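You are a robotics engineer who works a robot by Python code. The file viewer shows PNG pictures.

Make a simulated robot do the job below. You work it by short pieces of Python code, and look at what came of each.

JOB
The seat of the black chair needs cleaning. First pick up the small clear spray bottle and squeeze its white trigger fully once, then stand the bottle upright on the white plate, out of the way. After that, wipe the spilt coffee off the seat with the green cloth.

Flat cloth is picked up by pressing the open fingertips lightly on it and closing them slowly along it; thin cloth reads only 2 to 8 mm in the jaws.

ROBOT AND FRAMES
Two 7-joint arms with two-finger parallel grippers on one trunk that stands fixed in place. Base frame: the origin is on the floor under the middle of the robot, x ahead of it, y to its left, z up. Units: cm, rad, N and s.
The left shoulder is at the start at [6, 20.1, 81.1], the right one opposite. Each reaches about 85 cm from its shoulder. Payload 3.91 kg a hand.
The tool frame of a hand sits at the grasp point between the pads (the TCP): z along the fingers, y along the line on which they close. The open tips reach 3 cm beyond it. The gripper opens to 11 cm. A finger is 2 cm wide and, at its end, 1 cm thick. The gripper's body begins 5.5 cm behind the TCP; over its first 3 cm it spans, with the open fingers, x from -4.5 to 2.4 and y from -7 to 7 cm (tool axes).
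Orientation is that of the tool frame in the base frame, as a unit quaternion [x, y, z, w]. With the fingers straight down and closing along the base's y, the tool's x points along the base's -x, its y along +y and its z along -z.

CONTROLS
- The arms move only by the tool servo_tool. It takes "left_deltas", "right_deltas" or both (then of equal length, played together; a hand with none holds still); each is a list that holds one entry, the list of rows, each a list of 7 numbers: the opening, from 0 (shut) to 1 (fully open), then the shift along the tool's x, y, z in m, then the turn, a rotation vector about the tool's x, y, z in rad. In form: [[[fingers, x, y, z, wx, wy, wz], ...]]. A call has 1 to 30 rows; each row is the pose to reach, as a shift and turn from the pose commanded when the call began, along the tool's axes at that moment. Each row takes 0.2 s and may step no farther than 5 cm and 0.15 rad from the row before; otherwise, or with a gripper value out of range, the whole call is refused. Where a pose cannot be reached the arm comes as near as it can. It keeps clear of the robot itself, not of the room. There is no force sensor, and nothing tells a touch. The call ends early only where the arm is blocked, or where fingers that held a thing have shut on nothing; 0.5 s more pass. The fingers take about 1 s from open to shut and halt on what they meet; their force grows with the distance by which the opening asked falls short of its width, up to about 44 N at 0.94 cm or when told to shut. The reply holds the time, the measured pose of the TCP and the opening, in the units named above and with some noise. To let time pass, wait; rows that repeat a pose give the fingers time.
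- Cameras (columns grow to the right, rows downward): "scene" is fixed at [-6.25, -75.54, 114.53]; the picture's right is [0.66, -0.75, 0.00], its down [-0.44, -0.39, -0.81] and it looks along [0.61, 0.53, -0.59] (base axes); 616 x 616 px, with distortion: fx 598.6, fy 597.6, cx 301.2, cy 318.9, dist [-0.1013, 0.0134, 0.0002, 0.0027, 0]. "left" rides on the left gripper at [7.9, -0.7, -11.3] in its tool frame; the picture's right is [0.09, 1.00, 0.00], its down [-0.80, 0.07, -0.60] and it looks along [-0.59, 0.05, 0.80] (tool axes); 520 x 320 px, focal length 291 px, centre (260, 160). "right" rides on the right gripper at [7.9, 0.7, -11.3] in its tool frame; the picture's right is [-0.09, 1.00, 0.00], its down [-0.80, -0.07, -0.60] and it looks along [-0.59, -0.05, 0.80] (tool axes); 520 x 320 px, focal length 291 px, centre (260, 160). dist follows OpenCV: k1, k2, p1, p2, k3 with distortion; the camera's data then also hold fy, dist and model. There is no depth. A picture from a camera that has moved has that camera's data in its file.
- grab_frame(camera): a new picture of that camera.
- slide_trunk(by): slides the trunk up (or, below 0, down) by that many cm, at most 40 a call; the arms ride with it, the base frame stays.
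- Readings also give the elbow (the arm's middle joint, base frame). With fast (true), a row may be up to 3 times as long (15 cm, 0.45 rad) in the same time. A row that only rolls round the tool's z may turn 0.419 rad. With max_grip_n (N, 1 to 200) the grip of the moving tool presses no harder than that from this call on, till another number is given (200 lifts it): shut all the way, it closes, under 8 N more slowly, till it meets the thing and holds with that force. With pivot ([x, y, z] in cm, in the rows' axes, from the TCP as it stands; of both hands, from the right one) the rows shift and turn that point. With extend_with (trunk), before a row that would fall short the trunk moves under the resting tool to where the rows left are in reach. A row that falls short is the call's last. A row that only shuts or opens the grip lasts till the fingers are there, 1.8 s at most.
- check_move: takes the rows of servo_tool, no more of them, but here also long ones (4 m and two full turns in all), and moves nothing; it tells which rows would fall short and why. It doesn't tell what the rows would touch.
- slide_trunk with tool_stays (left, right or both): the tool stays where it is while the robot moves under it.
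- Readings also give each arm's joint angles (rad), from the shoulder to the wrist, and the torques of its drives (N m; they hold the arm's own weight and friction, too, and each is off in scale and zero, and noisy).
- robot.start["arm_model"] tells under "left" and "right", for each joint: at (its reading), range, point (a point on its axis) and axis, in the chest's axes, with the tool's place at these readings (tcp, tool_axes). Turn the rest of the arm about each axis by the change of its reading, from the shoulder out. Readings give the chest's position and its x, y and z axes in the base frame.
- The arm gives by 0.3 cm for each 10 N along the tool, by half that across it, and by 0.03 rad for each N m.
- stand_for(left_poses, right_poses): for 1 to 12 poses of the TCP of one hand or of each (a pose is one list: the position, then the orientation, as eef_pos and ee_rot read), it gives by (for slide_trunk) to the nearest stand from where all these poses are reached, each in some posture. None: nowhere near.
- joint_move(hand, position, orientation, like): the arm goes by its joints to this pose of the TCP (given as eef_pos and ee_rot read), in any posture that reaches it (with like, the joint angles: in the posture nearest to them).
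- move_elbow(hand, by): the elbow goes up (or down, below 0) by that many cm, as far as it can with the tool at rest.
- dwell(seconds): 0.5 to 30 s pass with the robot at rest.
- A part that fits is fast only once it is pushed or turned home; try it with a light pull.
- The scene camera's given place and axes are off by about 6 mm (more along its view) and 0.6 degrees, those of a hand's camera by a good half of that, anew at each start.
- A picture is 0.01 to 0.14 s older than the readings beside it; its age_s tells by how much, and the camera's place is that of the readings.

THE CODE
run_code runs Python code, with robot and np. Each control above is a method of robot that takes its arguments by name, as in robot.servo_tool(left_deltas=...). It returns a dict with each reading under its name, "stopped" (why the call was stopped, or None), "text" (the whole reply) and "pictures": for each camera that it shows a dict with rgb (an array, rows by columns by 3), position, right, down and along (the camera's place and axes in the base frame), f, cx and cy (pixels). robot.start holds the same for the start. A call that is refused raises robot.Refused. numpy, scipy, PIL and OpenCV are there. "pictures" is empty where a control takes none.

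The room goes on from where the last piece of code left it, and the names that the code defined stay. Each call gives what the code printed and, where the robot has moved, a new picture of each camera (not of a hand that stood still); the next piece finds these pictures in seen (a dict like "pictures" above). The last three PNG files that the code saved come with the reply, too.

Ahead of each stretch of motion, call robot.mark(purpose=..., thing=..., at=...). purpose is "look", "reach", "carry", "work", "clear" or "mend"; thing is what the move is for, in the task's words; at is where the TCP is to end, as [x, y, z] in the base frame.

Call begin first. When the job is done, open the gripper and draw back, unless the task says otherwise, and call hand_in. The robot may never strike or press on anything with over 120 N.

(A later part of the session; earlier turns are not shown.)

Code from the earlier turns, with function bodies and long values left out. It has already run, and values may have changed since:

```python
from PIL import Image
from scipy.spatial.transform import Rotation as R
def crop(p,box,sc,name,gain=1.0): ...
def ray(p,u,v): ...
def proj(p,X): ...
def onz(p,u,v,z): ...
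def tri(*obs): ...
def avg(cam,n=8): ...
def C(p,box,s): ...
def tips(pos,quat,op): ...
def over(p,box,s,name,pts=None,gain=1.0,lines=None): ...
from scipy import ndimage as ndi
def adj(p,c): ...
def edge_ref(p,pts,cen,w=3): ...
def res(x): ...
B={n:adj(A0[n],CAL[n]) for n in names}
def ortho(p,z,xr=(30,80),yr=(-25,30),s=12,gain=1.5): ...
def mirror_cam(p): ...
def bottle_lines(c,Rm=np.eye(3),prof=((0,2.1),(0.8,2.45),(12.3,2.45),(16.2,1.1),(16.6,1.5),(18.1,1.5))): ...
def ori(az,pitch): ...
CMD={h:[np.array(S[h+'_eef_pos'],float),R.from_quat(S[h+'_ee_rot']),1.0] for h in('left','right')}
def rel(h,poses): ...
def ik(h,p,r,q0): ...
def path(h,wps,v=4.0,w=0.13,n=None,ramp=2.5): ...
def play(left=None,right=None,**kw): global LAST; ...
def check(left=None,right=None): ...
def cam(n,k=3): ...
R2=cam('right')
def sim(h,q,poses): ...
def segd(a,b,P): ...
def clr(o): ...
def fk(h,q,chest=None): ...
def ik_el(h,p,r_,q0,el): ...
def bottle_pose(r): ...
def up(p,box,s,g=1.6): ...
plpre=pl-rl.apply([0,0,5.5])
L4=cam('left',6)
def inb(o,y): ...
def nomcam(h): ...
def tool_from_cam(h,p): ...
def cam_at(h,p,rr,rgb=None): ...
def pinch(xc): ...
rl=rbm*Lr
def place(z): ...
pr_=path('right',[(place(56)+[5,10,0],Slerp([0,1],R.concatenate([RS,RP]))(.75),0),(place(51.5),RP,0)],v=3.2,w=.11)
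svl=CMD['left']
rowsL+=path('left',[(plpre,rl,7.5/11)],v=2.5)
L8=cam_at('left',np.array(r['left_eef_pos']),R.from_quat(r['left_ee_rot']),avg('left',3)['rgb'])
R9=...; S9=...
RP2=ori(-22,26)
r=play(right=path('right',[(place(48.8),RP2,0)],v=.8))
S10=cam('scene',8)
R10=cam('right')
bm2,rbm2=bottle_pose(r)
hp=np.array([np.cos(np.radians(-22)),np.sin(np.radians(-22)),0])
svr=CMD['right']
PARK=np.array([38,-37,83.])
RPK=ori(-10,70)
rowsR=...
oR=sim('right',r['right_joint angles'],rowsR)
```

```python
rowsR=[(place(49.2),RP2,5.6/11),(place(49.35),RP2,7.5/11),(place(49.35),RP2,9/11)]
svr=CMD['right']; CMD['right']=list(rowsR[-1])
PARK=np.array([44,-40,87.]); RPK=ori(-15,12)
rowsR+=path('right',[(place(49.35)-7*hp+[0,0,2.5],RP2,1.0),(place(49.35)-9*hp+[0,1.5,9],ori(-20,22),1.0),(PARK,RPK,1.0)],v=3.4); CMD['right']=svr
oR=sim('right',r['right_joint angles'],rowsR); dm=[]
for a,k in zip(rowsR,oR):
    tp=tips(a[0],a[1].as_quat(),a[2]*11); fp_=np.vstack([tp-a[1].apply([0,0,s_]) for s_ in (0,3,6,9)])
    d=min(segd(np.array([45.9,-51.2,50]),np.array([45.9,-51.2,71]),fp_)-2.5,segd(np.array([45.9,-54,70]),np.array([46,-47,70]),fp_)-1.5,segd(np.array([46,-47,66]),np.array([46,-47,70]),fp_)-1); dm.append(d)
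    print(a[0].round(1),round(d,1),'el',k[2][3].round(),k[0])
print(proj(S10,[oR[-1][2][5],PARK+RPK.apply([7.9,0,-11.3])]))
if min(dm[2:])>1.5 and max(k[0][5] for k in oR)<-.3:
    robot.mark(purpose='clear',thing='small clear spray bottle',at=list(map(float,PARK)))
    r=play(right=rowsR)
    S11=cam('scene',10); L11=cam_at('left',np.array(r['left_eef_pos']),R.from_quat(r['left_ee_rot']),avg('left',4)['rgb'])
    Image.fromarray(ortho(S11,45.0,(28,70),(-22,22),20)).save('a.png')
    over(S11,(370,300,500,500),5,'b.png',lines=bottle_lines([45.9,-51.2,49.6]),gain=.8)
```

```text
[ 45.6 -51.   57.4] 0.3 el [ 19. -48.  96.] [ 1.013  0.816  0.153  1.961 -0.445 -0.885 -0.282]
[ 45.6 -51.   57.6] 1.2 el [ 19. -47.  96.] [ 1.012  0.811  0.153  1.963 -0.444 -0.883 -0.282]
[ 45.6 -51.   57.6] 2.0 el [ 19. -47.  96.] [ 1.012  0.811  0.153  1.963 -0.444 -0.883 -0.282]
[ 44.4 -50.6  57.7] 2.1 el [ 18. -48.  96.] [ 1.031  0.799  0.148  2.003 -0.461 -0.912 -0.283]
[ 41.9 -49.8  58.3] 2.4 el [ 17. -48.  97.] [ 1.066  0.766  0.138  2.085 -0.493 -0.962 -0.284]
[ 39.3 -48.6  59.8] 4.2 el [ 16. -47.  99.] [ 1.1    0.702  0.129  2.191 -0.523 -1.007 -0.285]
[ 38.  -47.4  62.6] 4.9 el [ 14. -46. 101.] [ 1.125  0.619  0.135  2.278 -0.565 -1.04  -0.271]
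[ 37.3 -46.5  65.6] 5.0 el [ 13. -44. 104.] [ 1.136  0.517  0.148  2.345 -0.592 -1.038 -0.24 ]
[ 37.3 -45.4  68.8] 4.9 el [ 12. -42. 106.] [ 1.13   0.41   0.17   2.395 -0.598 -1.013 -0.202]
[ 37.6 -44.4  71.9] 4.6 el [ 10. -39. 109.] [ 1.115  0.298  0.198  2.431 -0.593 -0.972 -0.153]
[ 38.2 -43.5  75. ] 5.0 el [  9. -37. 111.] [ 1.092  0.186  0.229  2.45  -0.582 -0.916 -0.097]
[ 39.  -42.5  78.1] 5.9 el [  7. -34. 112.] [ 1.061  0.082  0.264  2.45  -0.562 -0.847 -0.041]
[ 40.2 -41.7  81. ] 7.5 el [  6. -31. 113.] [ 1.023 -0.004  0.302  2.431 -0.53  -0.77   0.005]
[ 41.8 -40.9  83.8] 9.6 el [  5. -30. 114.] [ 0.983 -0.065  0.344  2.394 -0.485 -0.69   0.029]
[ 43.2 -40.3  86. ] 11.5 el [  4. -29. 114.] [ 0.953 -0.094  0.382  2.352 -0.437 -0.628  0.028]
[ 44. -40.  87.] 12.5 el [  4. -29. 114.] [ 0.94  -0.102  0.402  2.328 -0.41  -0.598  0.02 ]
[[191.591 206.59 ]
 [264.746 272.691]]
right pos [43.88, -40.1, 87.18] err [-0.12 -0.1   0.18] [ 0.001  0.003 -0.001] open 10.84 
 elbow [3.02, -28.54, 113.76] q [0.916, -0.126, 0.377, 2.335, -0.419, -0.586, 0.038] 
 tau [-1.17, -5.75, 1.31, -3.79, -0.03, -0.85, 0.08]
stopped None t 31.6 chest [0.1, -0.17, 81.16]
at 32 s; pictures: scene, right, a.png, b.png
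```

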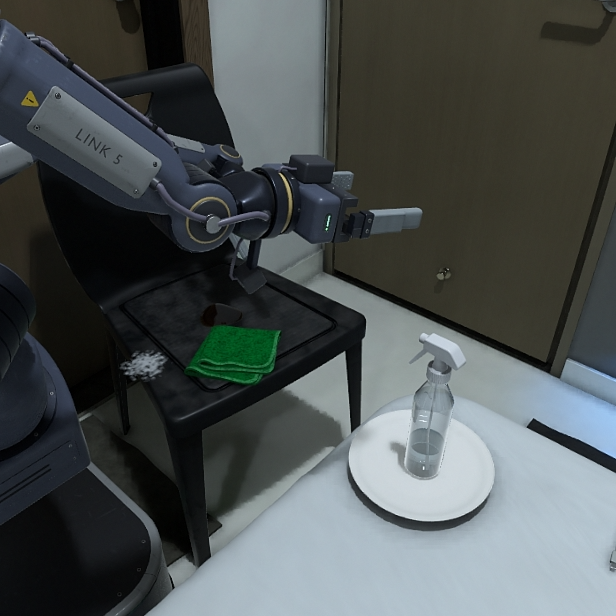

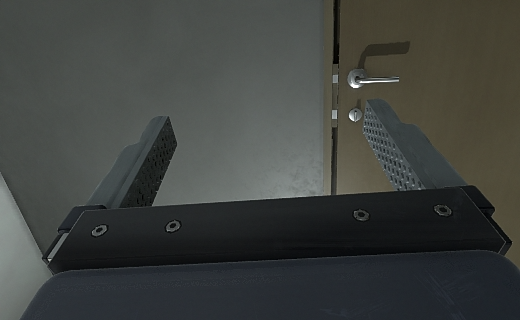

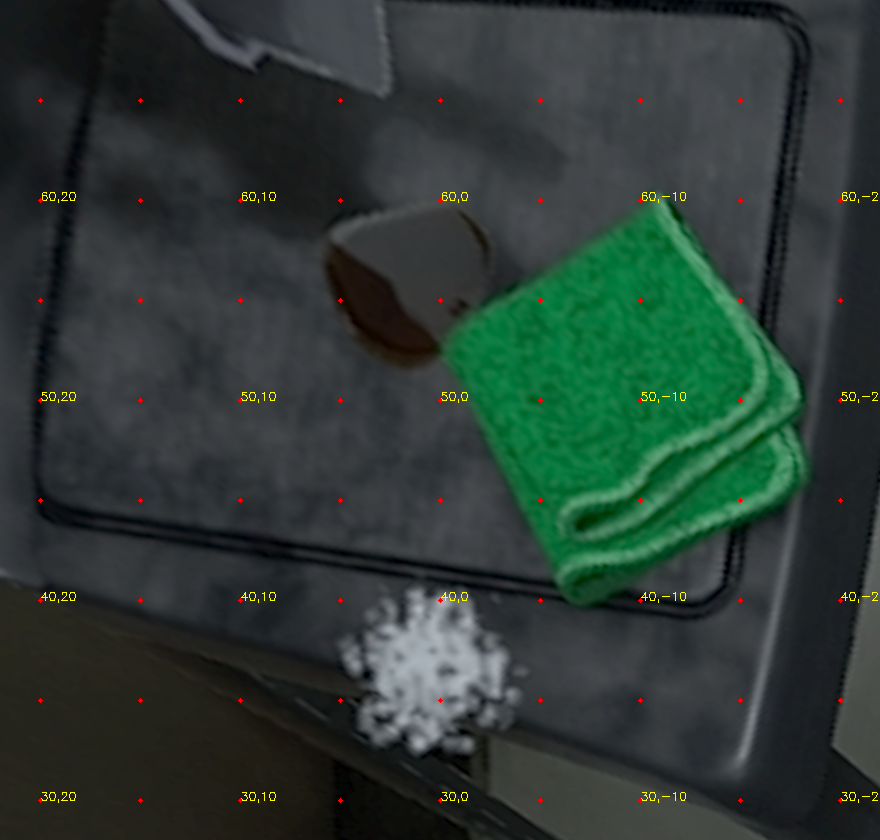

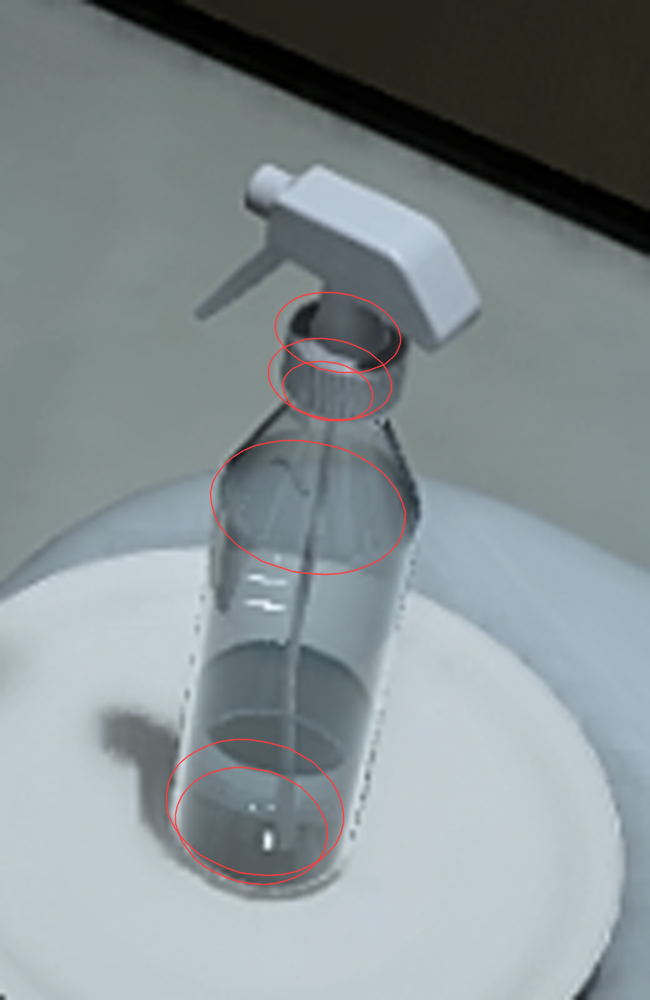

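```python
CL=np.array([50.5,-8.8]); RC=ori(30,90); PC=np.array([CL[0],CL[1],53.])
q0=np.array(r['left_joint angles'])
qc,e,pts=ik_el('left',PC,RC,np.array([-.6,1.2,-.2,1.2,.2,1.,.3]),np.array([34,8,98])); print(qc,e,pts[3])
tr=[fk('left',q0+(qc-q0)*t) for t in np.linspace(0,1,9)]
print([k[0].round().tolist() for k in tr],clr([(0,0,k[2]) for k in tr]))
if e<.1 and min(k[0][2] for k in tr)>52:
    robot.mark(purpose='reach',thing='green cloth',at=[float(CL[0]),float(CL[1]),47.3])
    r=robot.joint_move(hand='left',position=list(map(float,PC)),orientation=list(map(float,RC.as_quat())),like=list(map(float,qc)))
    print(r['text']); CMD['left']=[PC,RC,7.5/11]
    def lcam(r,n=4): return cam_at('left',np.array(r['left_eef_pos']),R.from_quat(r['left_ee_rot']),avg('left',n)['rgb'])
    L12=lcam(r); S12=cam('scene',8); TAU0=np.array(r['left_joint torques'])
    crop(L12,(0,0,520,220),3,'a.png')
    over(S12,(150,260,330,410),6,'b.png',tips(r['left_eef_pos'],r['left_ee_rot'],r['left_opening']),gain=1.5)
    Image.fromarray(np.vstack([np.hstack([ortho(p,z,(46,66),(-14,10),s=18) for p in (L12,B['left'],B['right'])]) for z in (43.9,45.2)])).save('c.png')
```

```text
[-0.545  1.33  -0.069  1.196 -0.321  0.823  1.29 ] 0.0015780129704807111 [34.032  7.069 94.723]
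[[59.0, -7.0, 66.0], [57.0, -8.0, 63.0], [56.0, -9.0, 60.0], [54.0, -9.0, 57.0], [53.0, -9.0, 55.0], [52.0, -8.0, 54.0], [51.0, -8.0, 53.0], [51.0, -8.0, 53.0], [50.0, -9.0, 53.0]] 13.0
time: 34.1
left_eef_pos: [50.49, -8.74, 53.0]
left_ee_rot: [-0.257, 0.966, 0.0, 0.001]
left_opening: 7.54
left_joint angles: [-0.559, 1.316, -0.089, 1.213, -0.298, 0.813, 1.278]
left_joint torques: [-5.79, -24.19, 1.78, -6.97, 0.07, -0.03, -0.05]
left_elbow: [33.99, 6.64, 95.23]
right_eef_pos: [43.88, -40.13, 87.18]
right_ee_rot: [0.103, 0.772, -0.083, 0.622]
right_opening: 10.84
right_joint angles: [0.916, -0.126, 0.379, 2.334, -0.417, -0.585, 0.037]
right_joint torques: [-1.34, -5.59, 1.57, -3.51, 0.0, -0.8, 0.08]
right_elbow: [3.02, -28.54, 113.76]
trunk travel left (down, up): [-25.5, 33.5]
chest position: [0.16, -0.18, 81.17]
chest axes: [[1.0, 0.0, -0.0016], [0.0, 1.0, 0.0011], [0.0016, -0.0011, 1.0]]
at 34 s; pictures: scene, left, a.png, b.png, c.png
```

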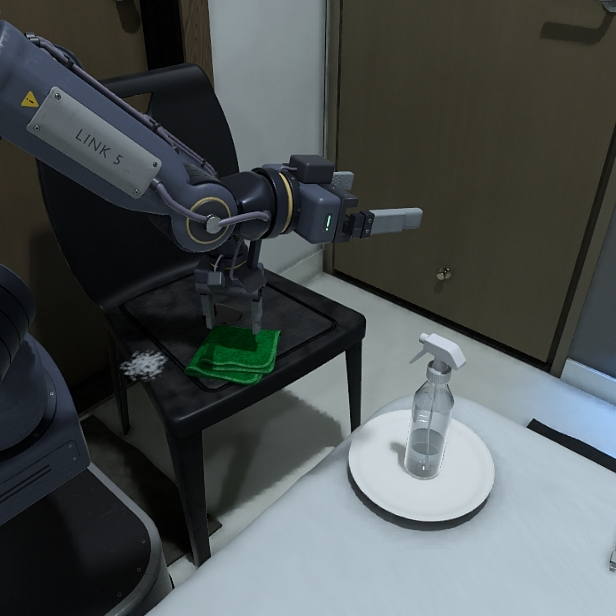

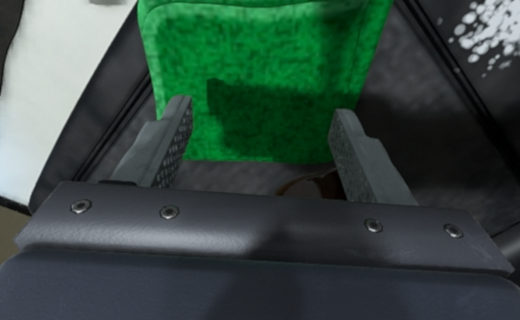

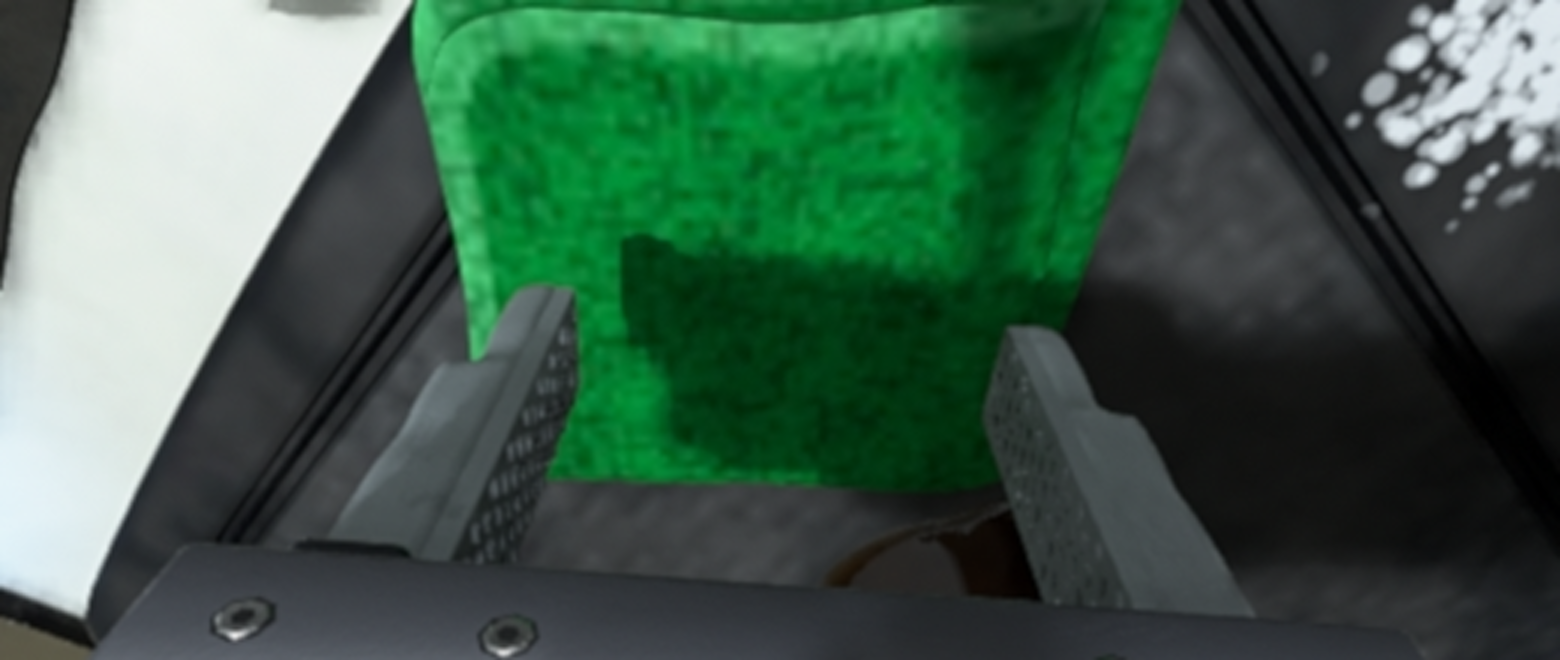

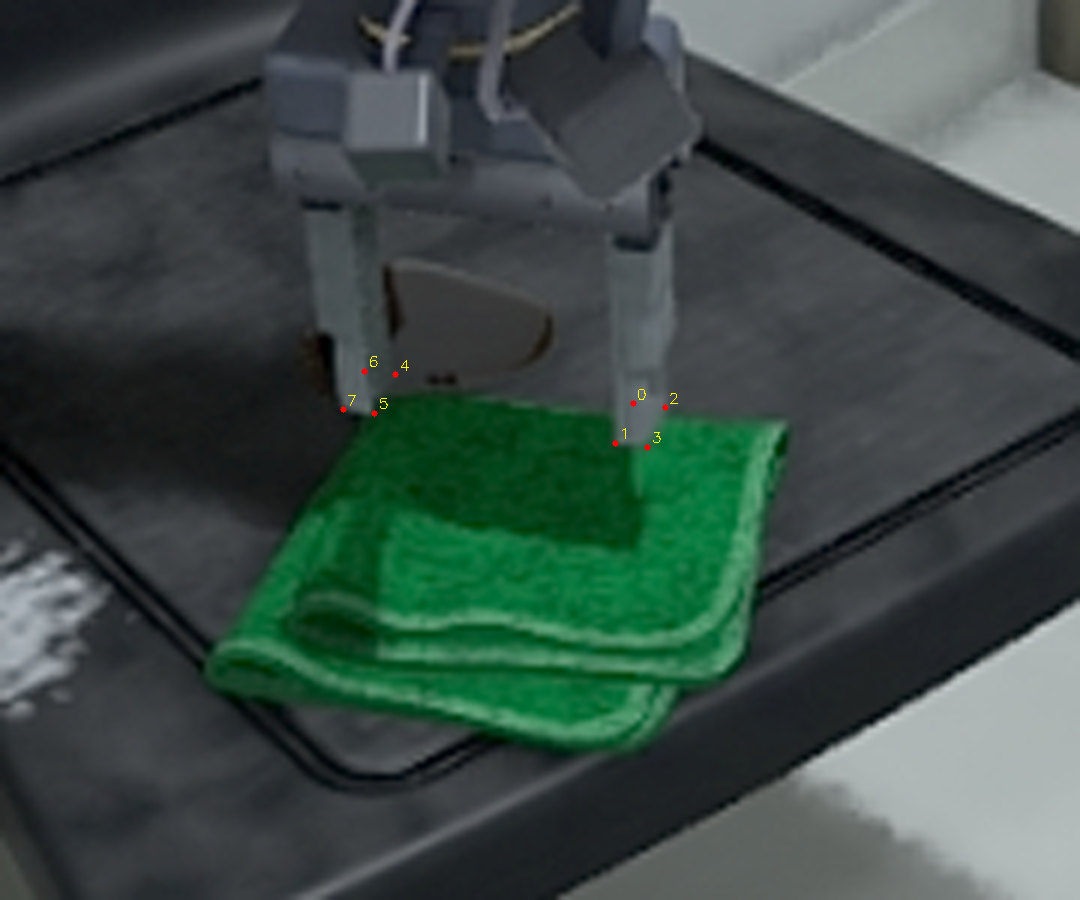

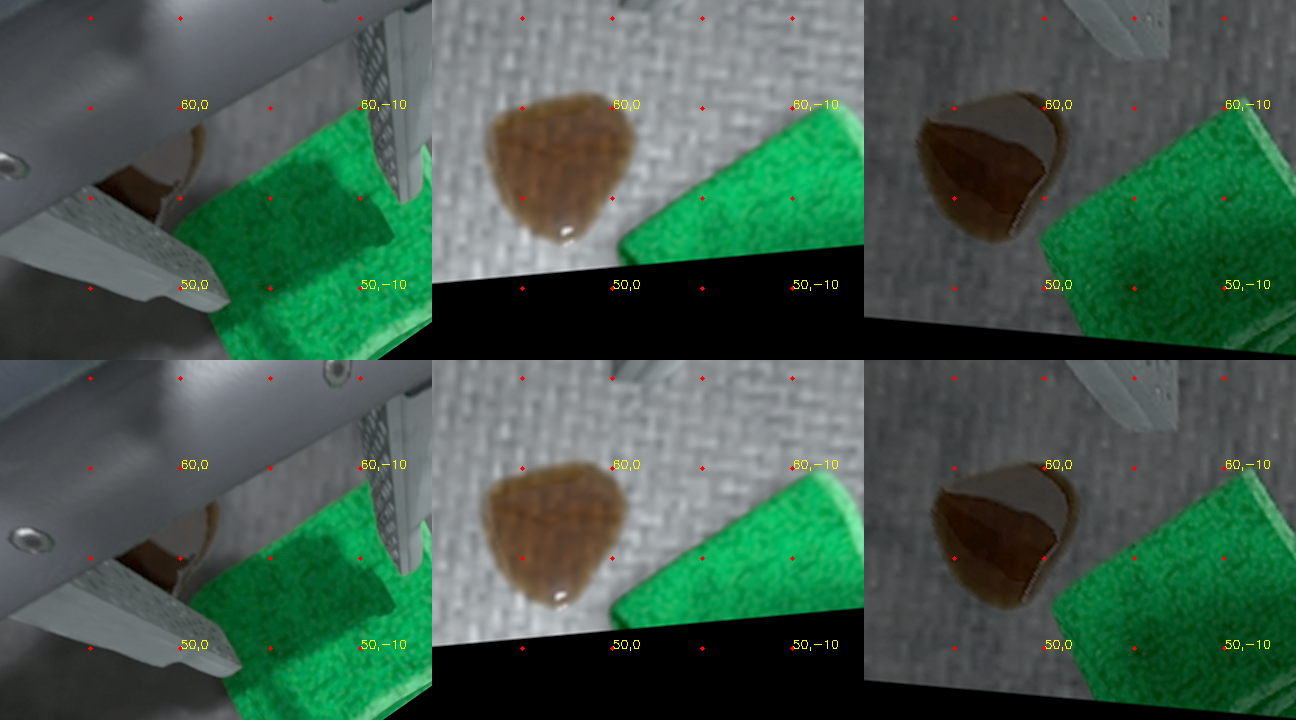

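```python
def jac(h,q):
    q=np.array(q,float); p0=fk(h,q)[0]
    return np.stack([(fk(h,q+1e-4*np.eye(7)[i])[0]-p0)/1e-4/100 for i in range(7)],1)
def force(r,tau0):
    J=jac('left',r['left_joint angles']); return -np.linalg.lstsq(J.T,np.array(r['left_joint torques'])-tau0,rcond=None)[0]
r=play(left=path('left',[([CL[0],CL[1],47.7],RC,7/11)],v=1.6))
print(force(r,TAU0))
L13=lcam(r); S13=cam('scene',6)
crop(L13,(0,0,520,220),3,'a.png'); crop(S13,(150,280,330,410),6,'b.png',1.5)
```

```text
left pos [50.38, -8.88, 47.9] err [-0.12 -0.08  0.2 ] [ 0.002 -0.001 -0.004] open 6.95 
 elbow [34.85, 5.59, 91.51] q [-0.534, 1.433, -0.103, 1.155, -0.298, 0.752, 1.272] 
 tau [-4.75, -20.79, 1.3, -5.39, -0.08, -0.13, 0.04]
stopped None t 35.8 chest [0.14, -0.18, 81.18]
[ 0.146 -0.259  6.653]
at 36 s; pictures: scene, left, a.png, b.png
```

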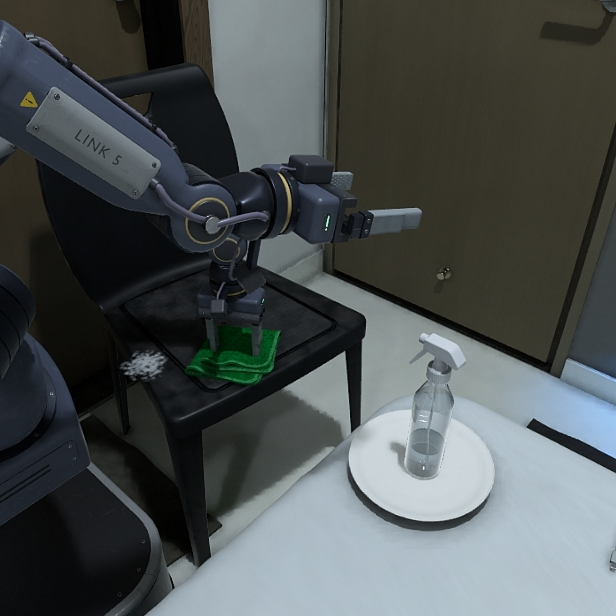

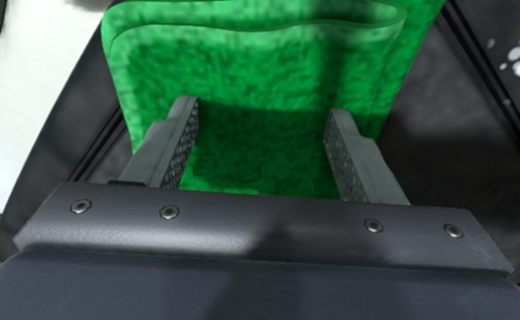

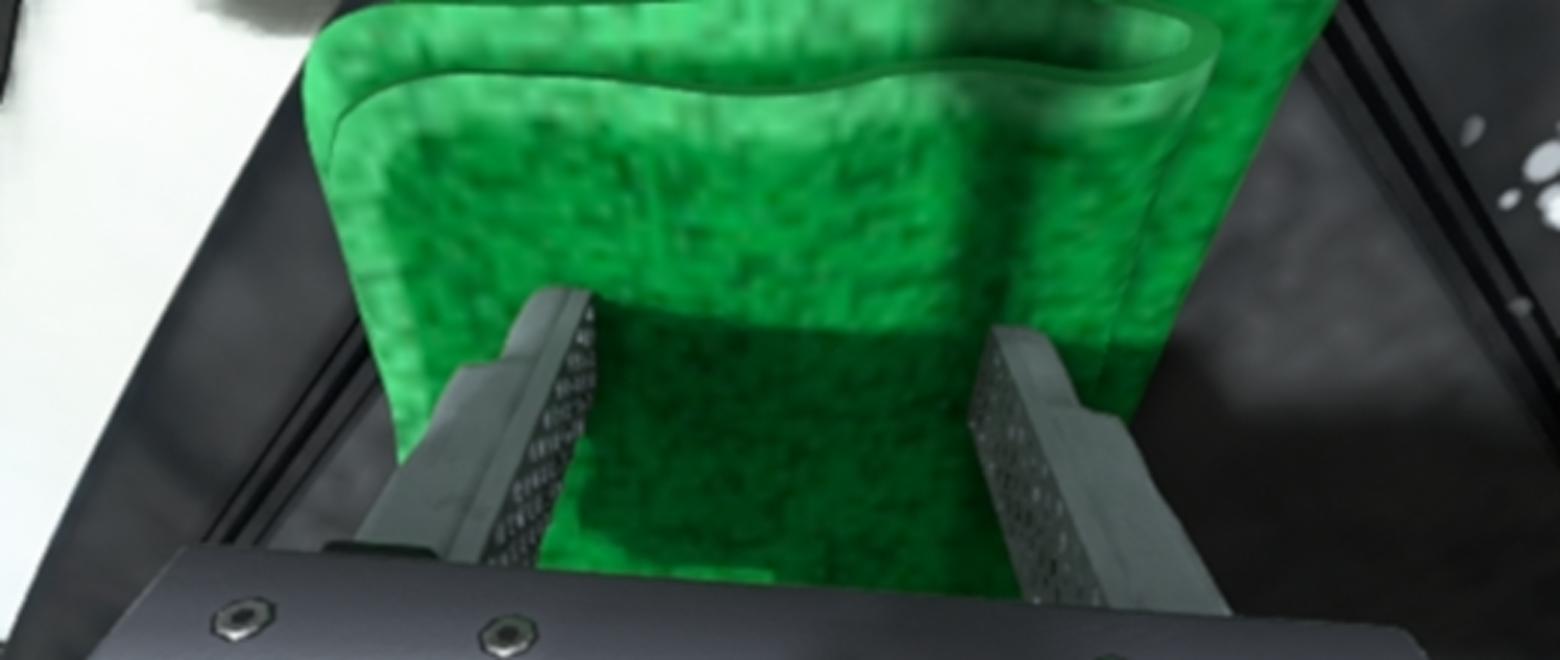

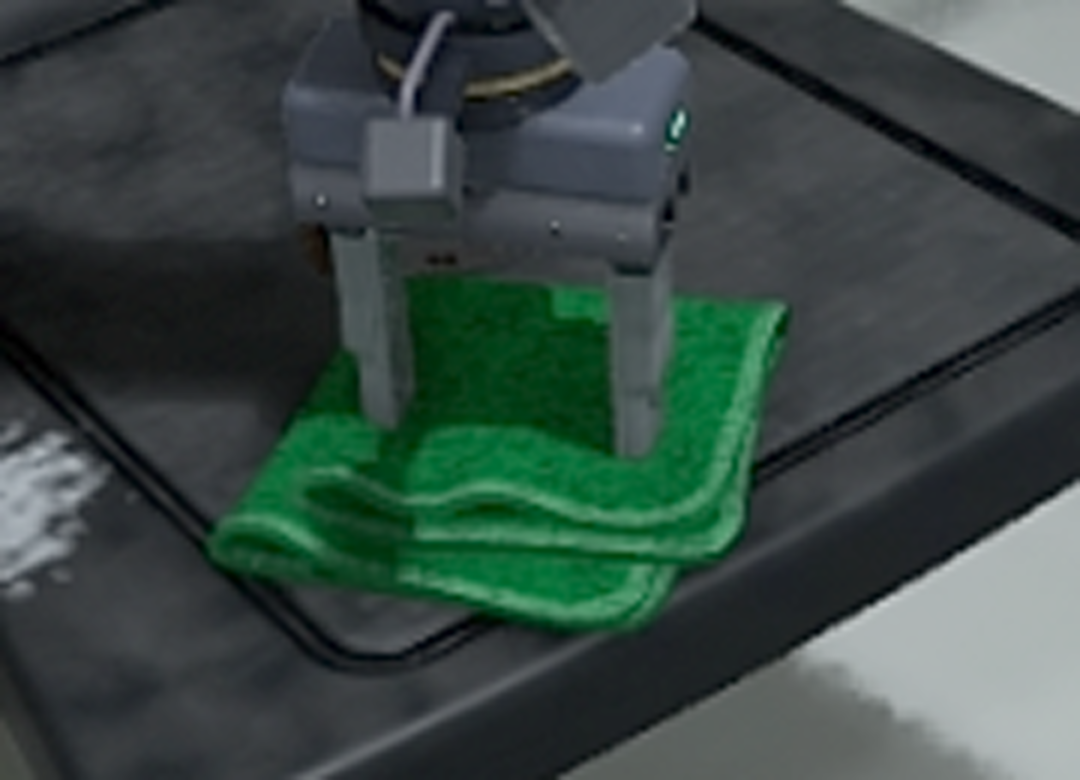

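```python
pc=np.array([CL[0],CL[1],47.65])
r=play(left=[(pc,RC,w_/11) for w_ in np.linspace(6.5,0,13)],max_grip_n=40)
print(force(r,TAU0))
L14=lcam(r); S14=cam('scene',6)
crop(L14,(0,0,520,220),3,'a.png'); crop(S14,(150,280,330,410),6,'b.png',1.5)
```

```text
left pos [50.45, -8.91, 47.99] err [-0.05 -0.11  0.34] [-0.    -0.006  0.002] open 1.23 
 elbow [34.82, 5.9, 91.58] q [-0.538, 1.429, -0.106, 1.161, -0.298, 0.742, 1.278] 
 tau [-4.79, -18.6, 1.5, -4.3, 0.08, 0.06, 0.02]
stopped None t 40.9 chest [0.13, -0.18, 81.17]
[ 1.441  0.245 10.016]
at 41 s; pictures: scene, left, a.png, b.png
```

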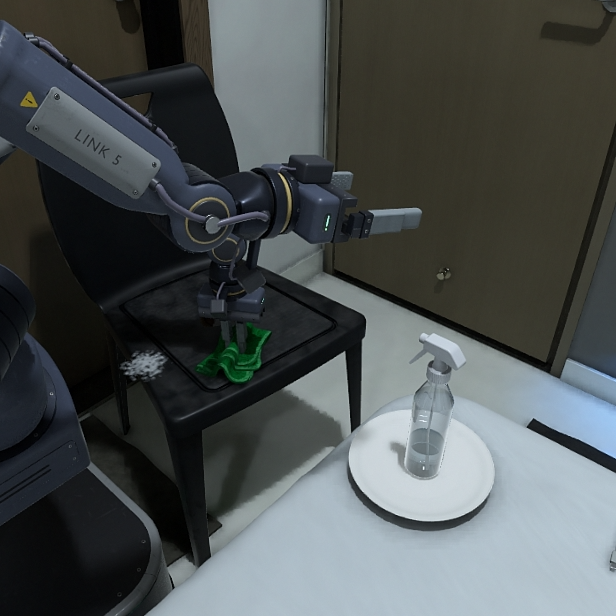

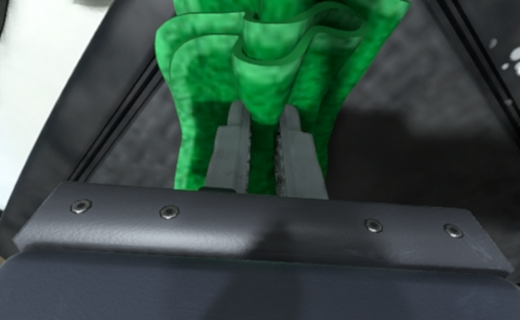

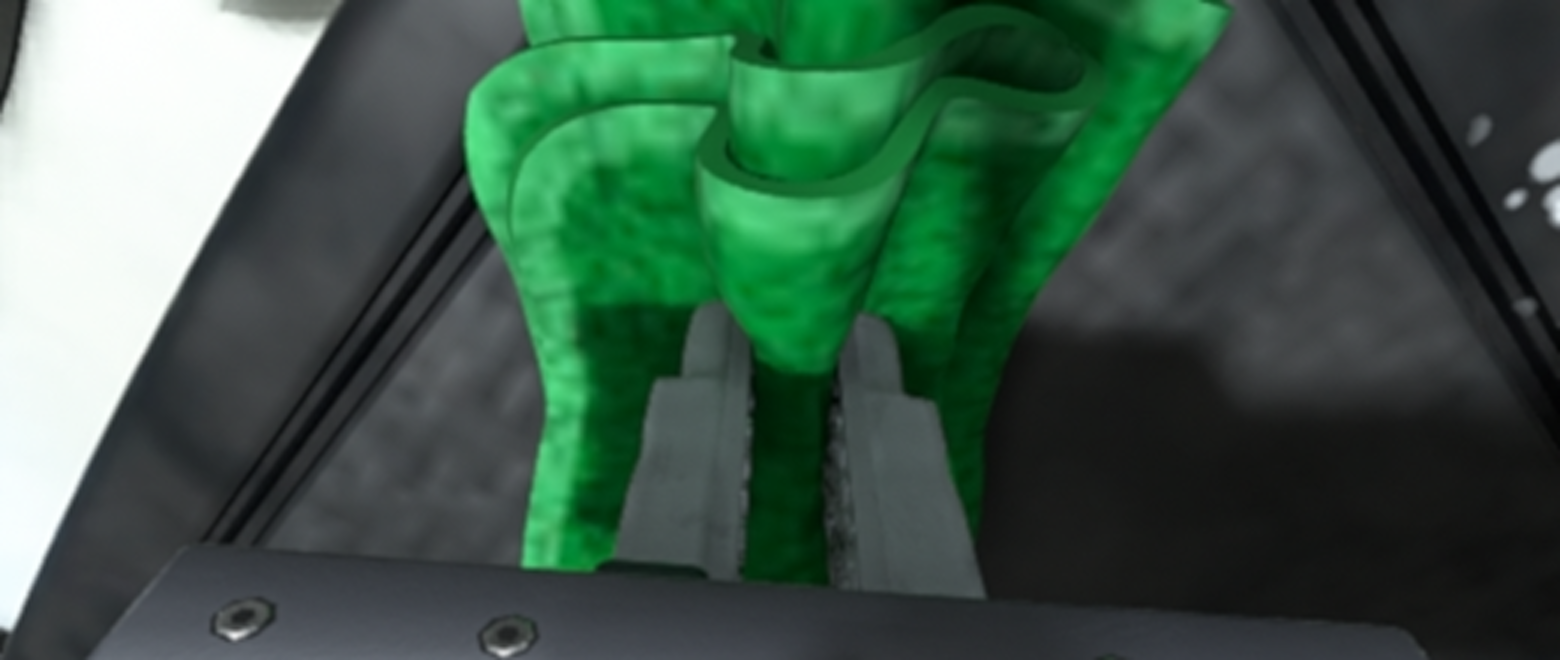

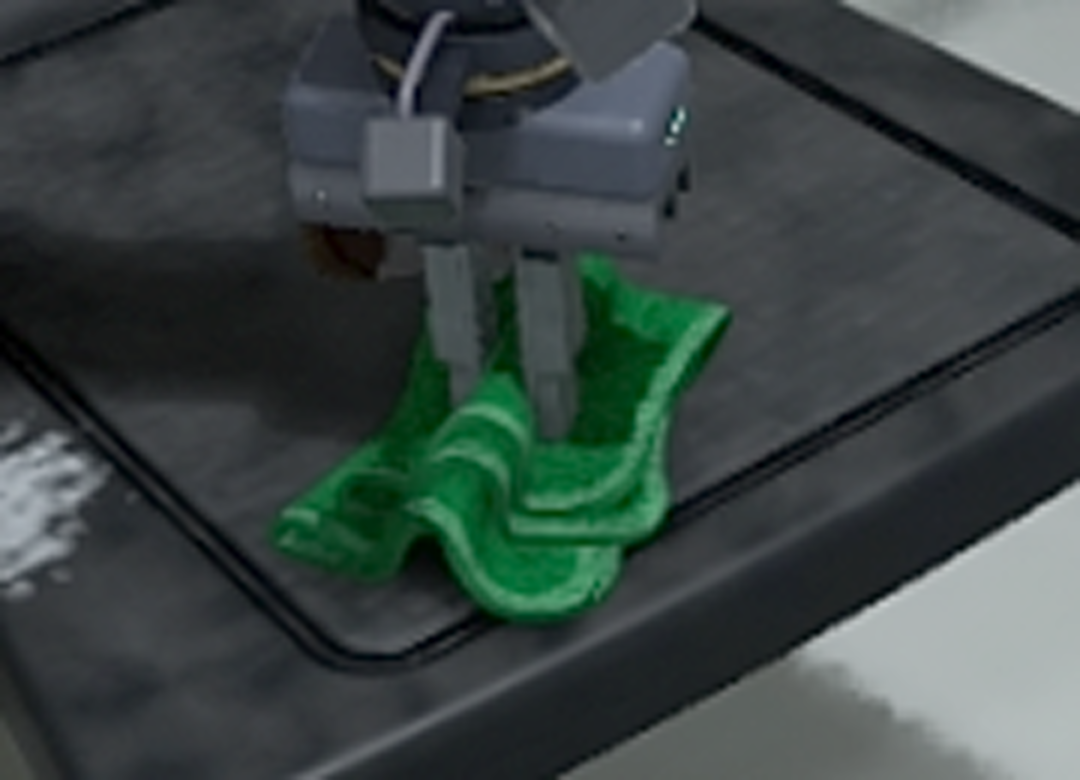

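```python
U=np.array([np.cos(np.radians(30)),np.sin(np.radians(30)),0]); V=np.array([-U[1],U[0],0]); ST=np.array([57.,2.8,0])
def wp(u,v,z=47.65): return (ST+u*U+v*V+[0,0,z],RC,0.)
def chain(h,*segs):
    sv=CMD[h]; out=[]
    for w_,kw in segs:
        out+=path(h,w_,**kw); CMD[h]=list(out[-1])
    CMD[h]=sv; return out
rows=chain('left',([wp(-9,-7.1,48.8),wp(-2,-8,48.8),wp(0,-7.5,47.7)],dict(v=2.6,ramp=2)),([wp(0,9)],dict(v=1.3,ramp=1.5)))
print(len(rows))
robot.mark(purpose='work',thing='spilt coffee',at=list(map(float,rows[-1][0])))
r=play(left=rows); print(force(r,TAU0))
L15=lcam(r); S15=cam('scene',8)
crop(L15,(0,0,520,220),3,'a.png',1.4); crop(S15,(130,260,310,400),6,'b.png',1.7)
```

```text
20
left pos [52.73, 10.41, 48.03] err [ 0.23  -0.184  0.38 ] [-0.006 -0.008  0.   ] open 1.22 
 elbow [37.04, 18.31, 94.72] q [-0.197, 1.206, -0.148, 1.431, -0.377, 0.581, 0.988] 
 tau [-3.54, -17.24, -0.34, -2.17, -0.43, 1.06, 0.03]
stopped None t 45.3 chest [0.14, -0.15, 81.13]
[ 5.776 -2.299 11.376]
at 45 s; pictures: scene, left, a.png, b.png
```

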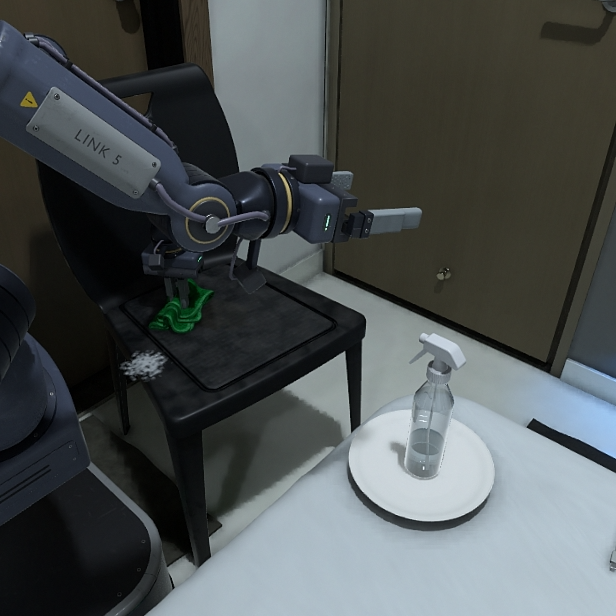

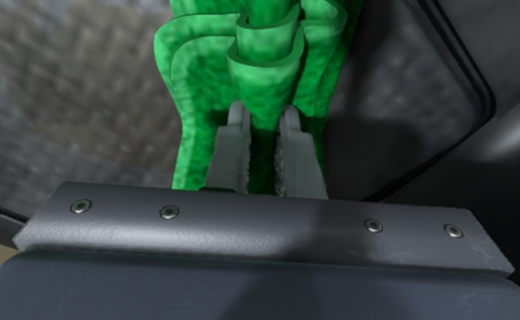

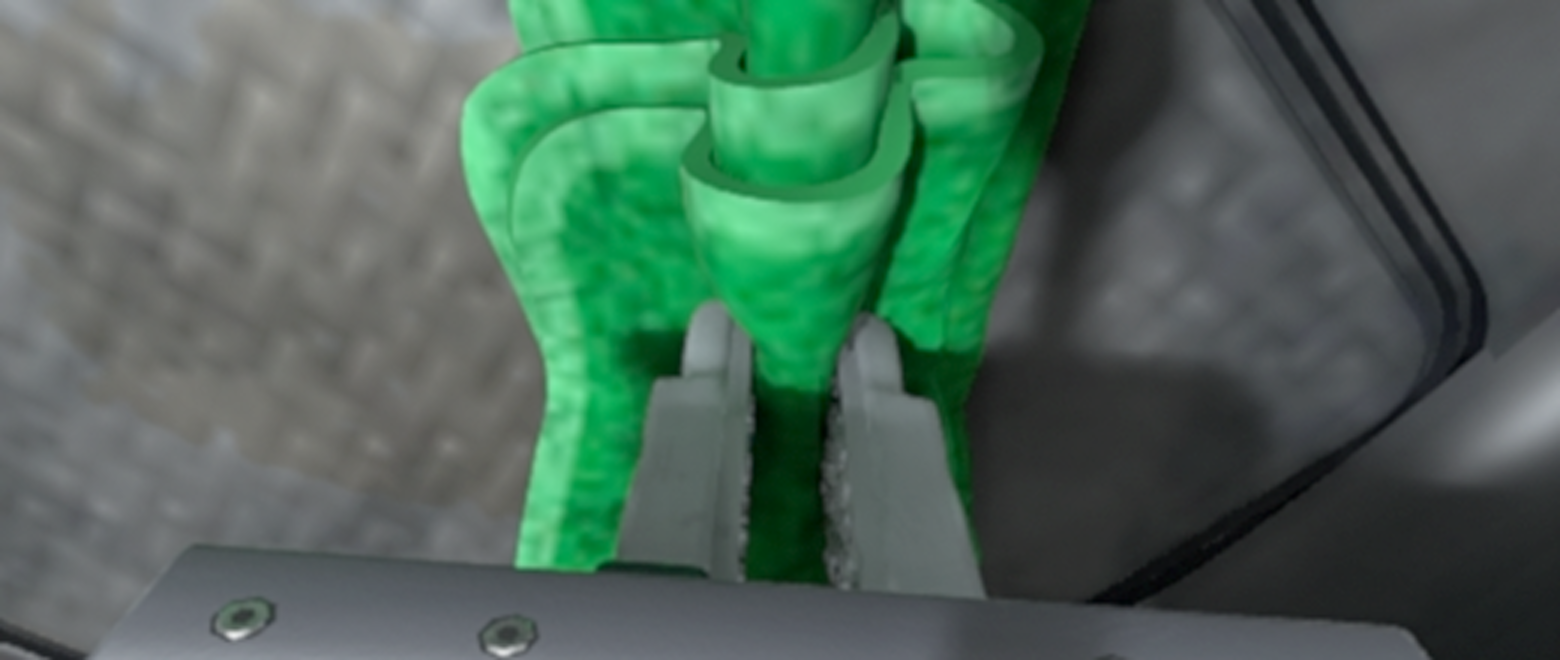

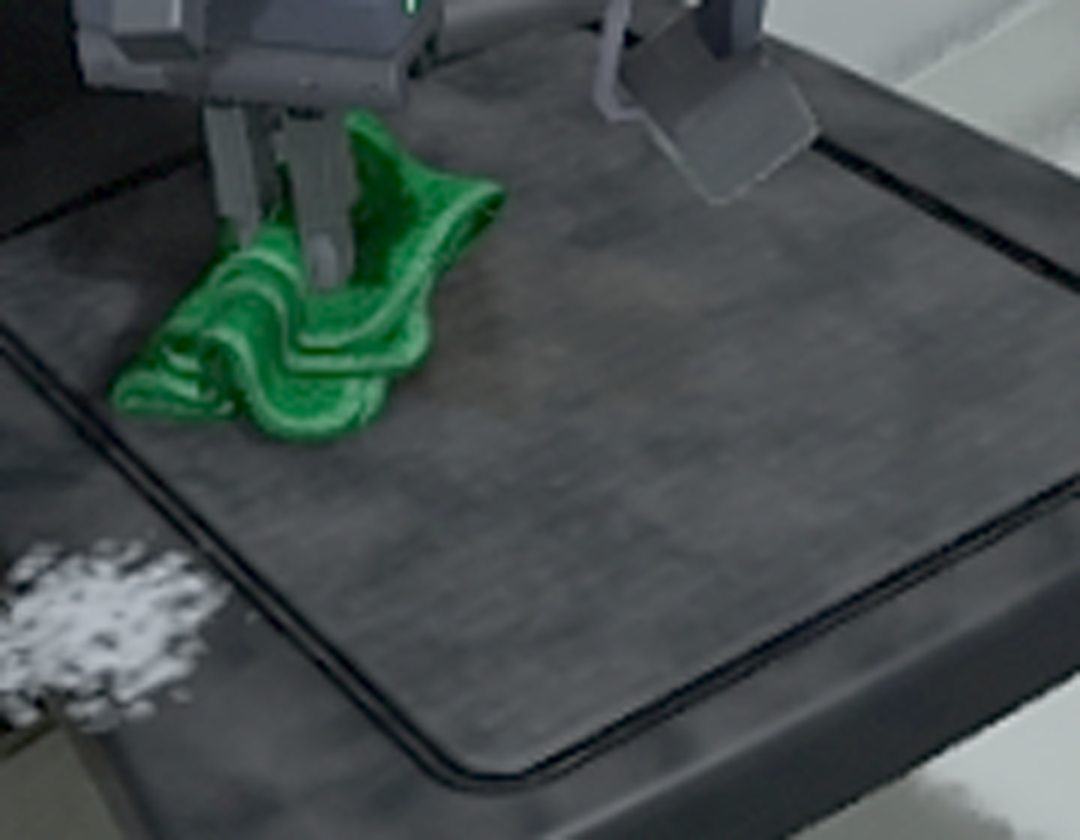

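```python
def chroma(p,g=900,sig=.8):
    im=ndi.gaussian_filter(p['rgb'].astype(float),(sig,sig,0)); c=(im[...,0]-im[...,2])/(im[...,0]+im[...,2]+8)
    q=dict(p); o=np.dstack([np.clip(110+g*c,0,255)]*3); o[im[...,1]>1.4*im[...,0]+5]=[0,120,0]; q['rgb']=o.astype(np.uint8); return q
def film(Lx,Sx): return np.hstack([ortho(chroma(p),43.9,(40,72),(-14,20),s=18,gain=1) for p in (Lx,Sx)])
rows=path('left',[wp(0,-9)],v=1.3,ramp=1.5)
robot.mark(purpose='work',thing='spilt coffee',at=list(map(float,rows[-1][0])))
r=play(left=rows); print(force(r,TAU0))
L16=lcam(r); S16=cam('scene',10)
crop(L16,(0,0,520,220),3,'a.png',1.4); crop(S16,(130,260,310,400),6,'b.png',1.7)
Image.fromarray(np.vstack([film(L15,S15),film(L16,S16)])).save('c.png')
```

```text
left pos [61.56, -4.7, 48.09] err [0.06  0.294 0.44 ] [ 0.006 -0.     0.002] open 1.22 
 elbow [37.82, 8.47, 83.61] q [-0.358, 1.614, -0.084, 0.602, -0.284, 1.066, 1.037] 
 tau [-6.32, -21.07, 2.14, -6.86, 0.62, -1.04, 0.0]
stopped None t 48.6 chest [0.14, -0.16, 81.13]
[-3.937  4.302  7.298]
at 49 s; pictures: scene, left, a.png, b.png, c.png
```

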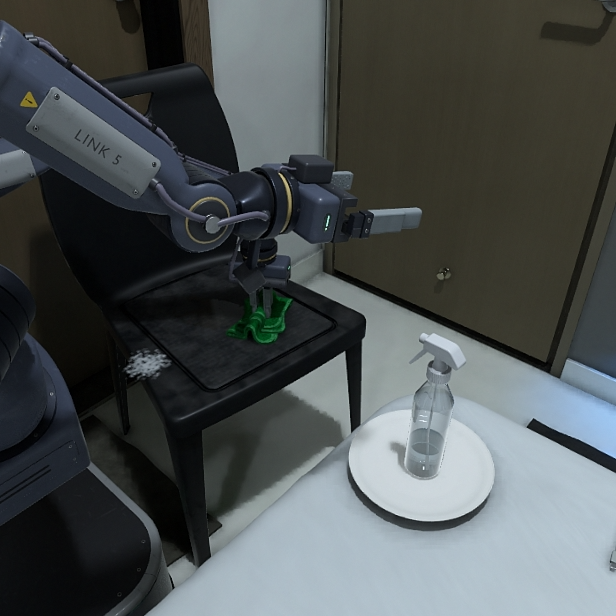

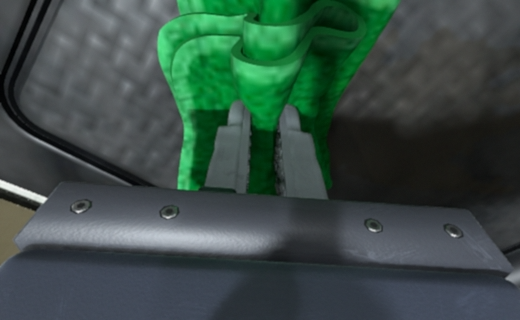

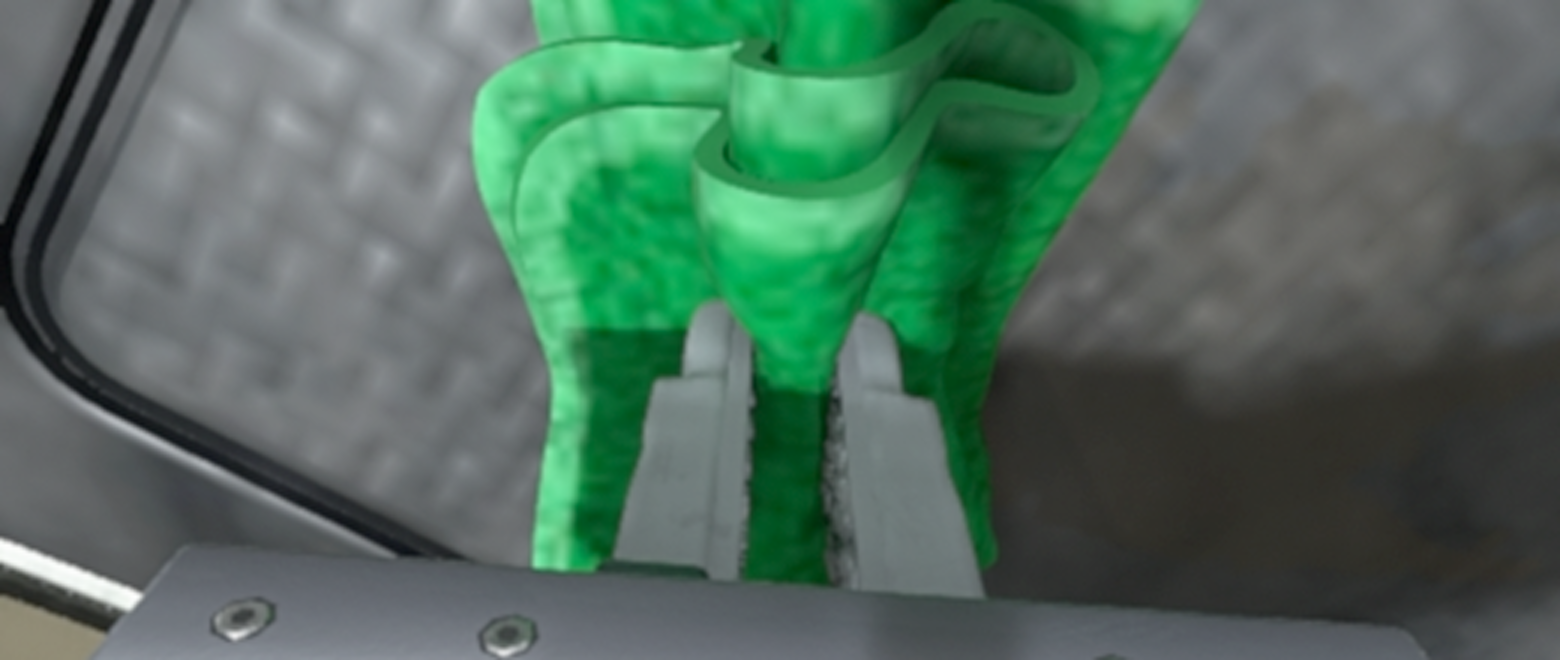

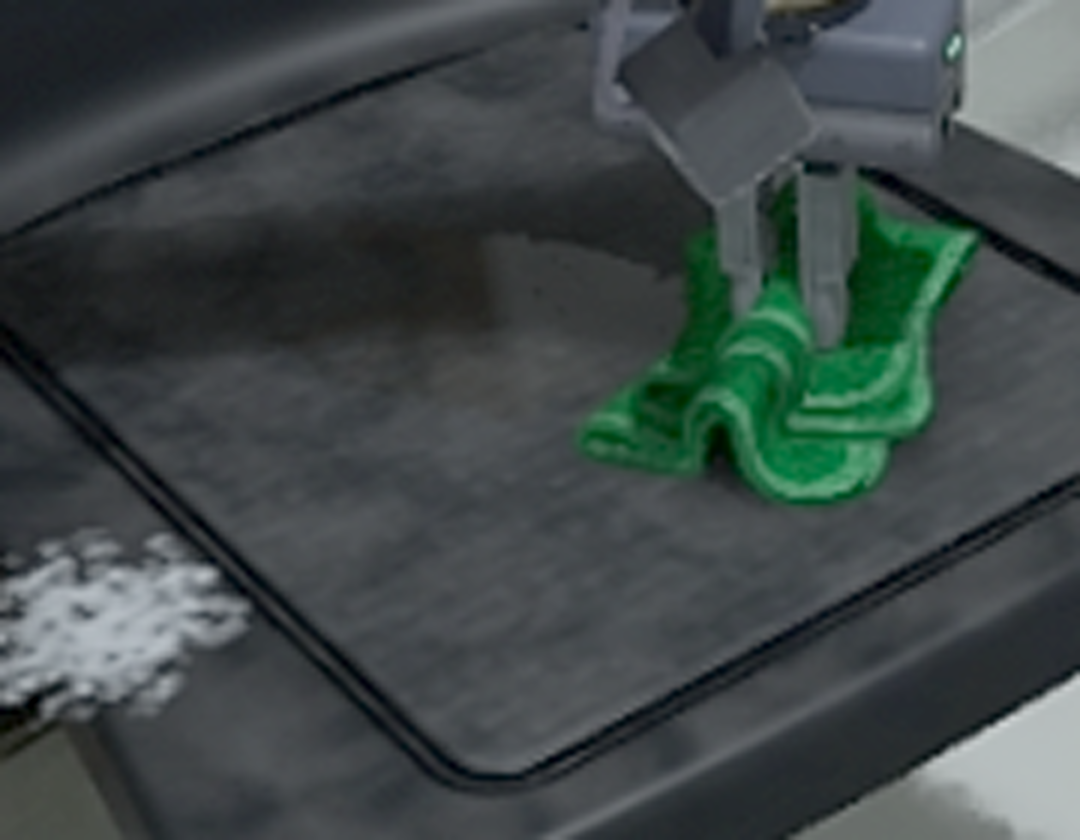

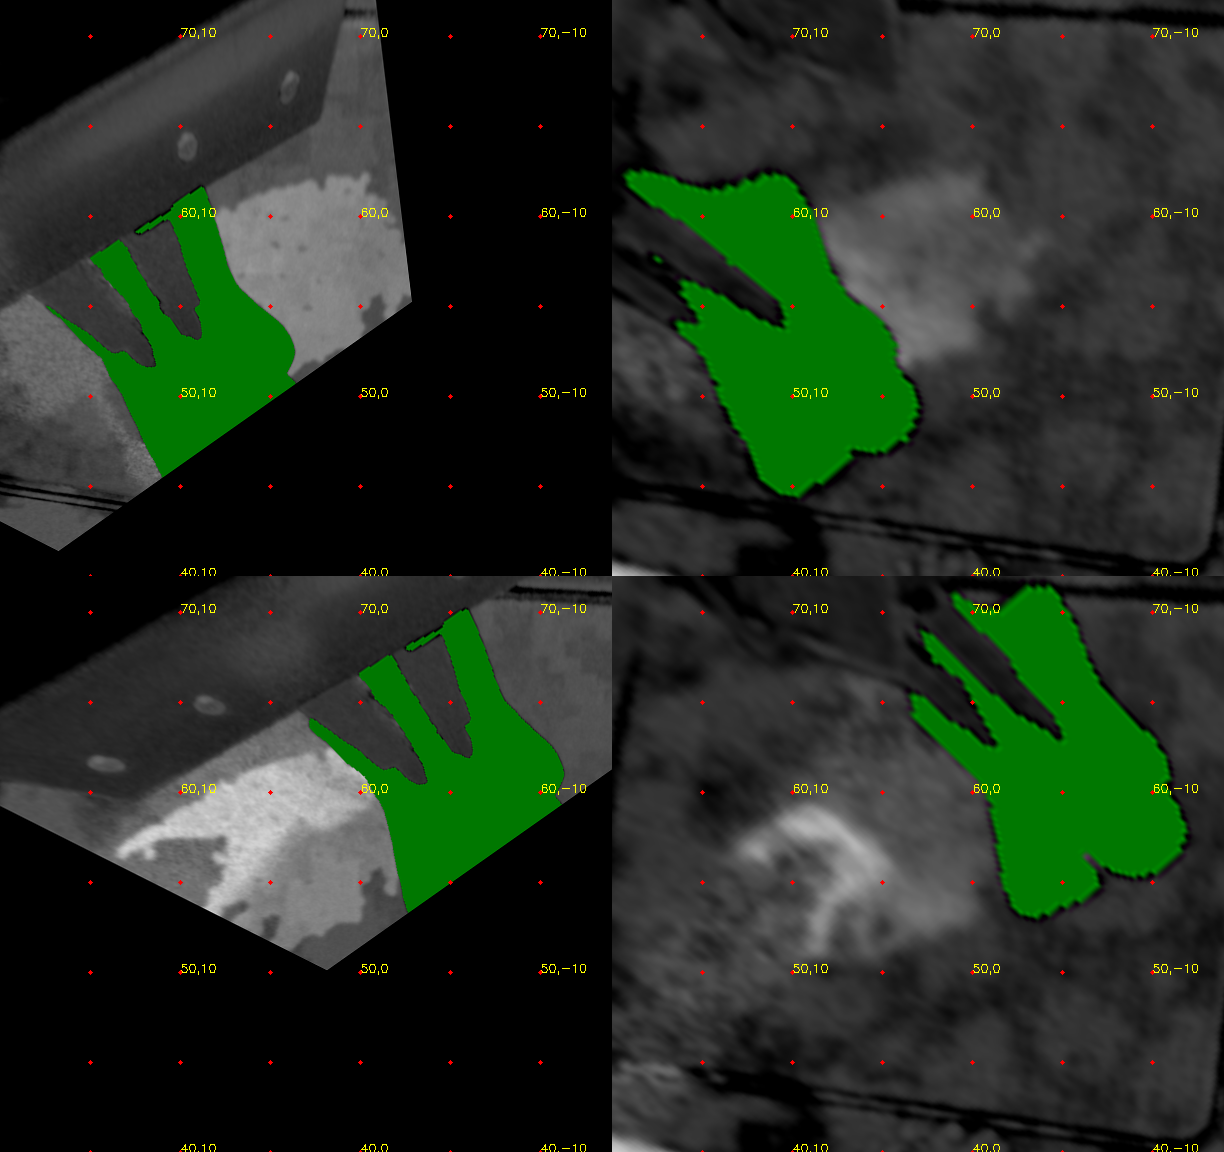

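```python
rows=chain('left',([wp(3.8,-5.5),wp(4.2,0),wp(4.2,10.5)],dict(v=.8,ramp=1.5)))
print(len(rows))
robot.mark(purpose='work',thing='spilt coffee',at=list(map(float,rows[-1][0])))
r=play(left=rows); print(force(r,TAU0))
L17=lcam(r); S17=cam('scene',10)
crop(L17,(0,0,520,220),3,'a.png',1.4); crop(S17,(110,250,310,400),6,'b.png',1.7)
Image.fromarray(film(L17,S17)).save('c.png')
```

```text
28
left pos [55.62, 13.86, 47.98] err [ 0.233 -0.133  0.33 ] [-0.007 -0.006  0.   ] open 1.23 
 elbow [37.68, 20.76, 93.45] q [-0.112, 1.216, -0.133, 1.326, -0.37, 0.648, 0.888] 
 tau [-3.77, -17.95, 0.08, -2.98, -0.45, 1.07, 0.01]
stopped None t 54.5 chest [0.15, -0.15, 81.15]
[ 4.784 -1.343 10.028]
at 54 s; pictures: scene, left, a.png, b.png, c.png
```

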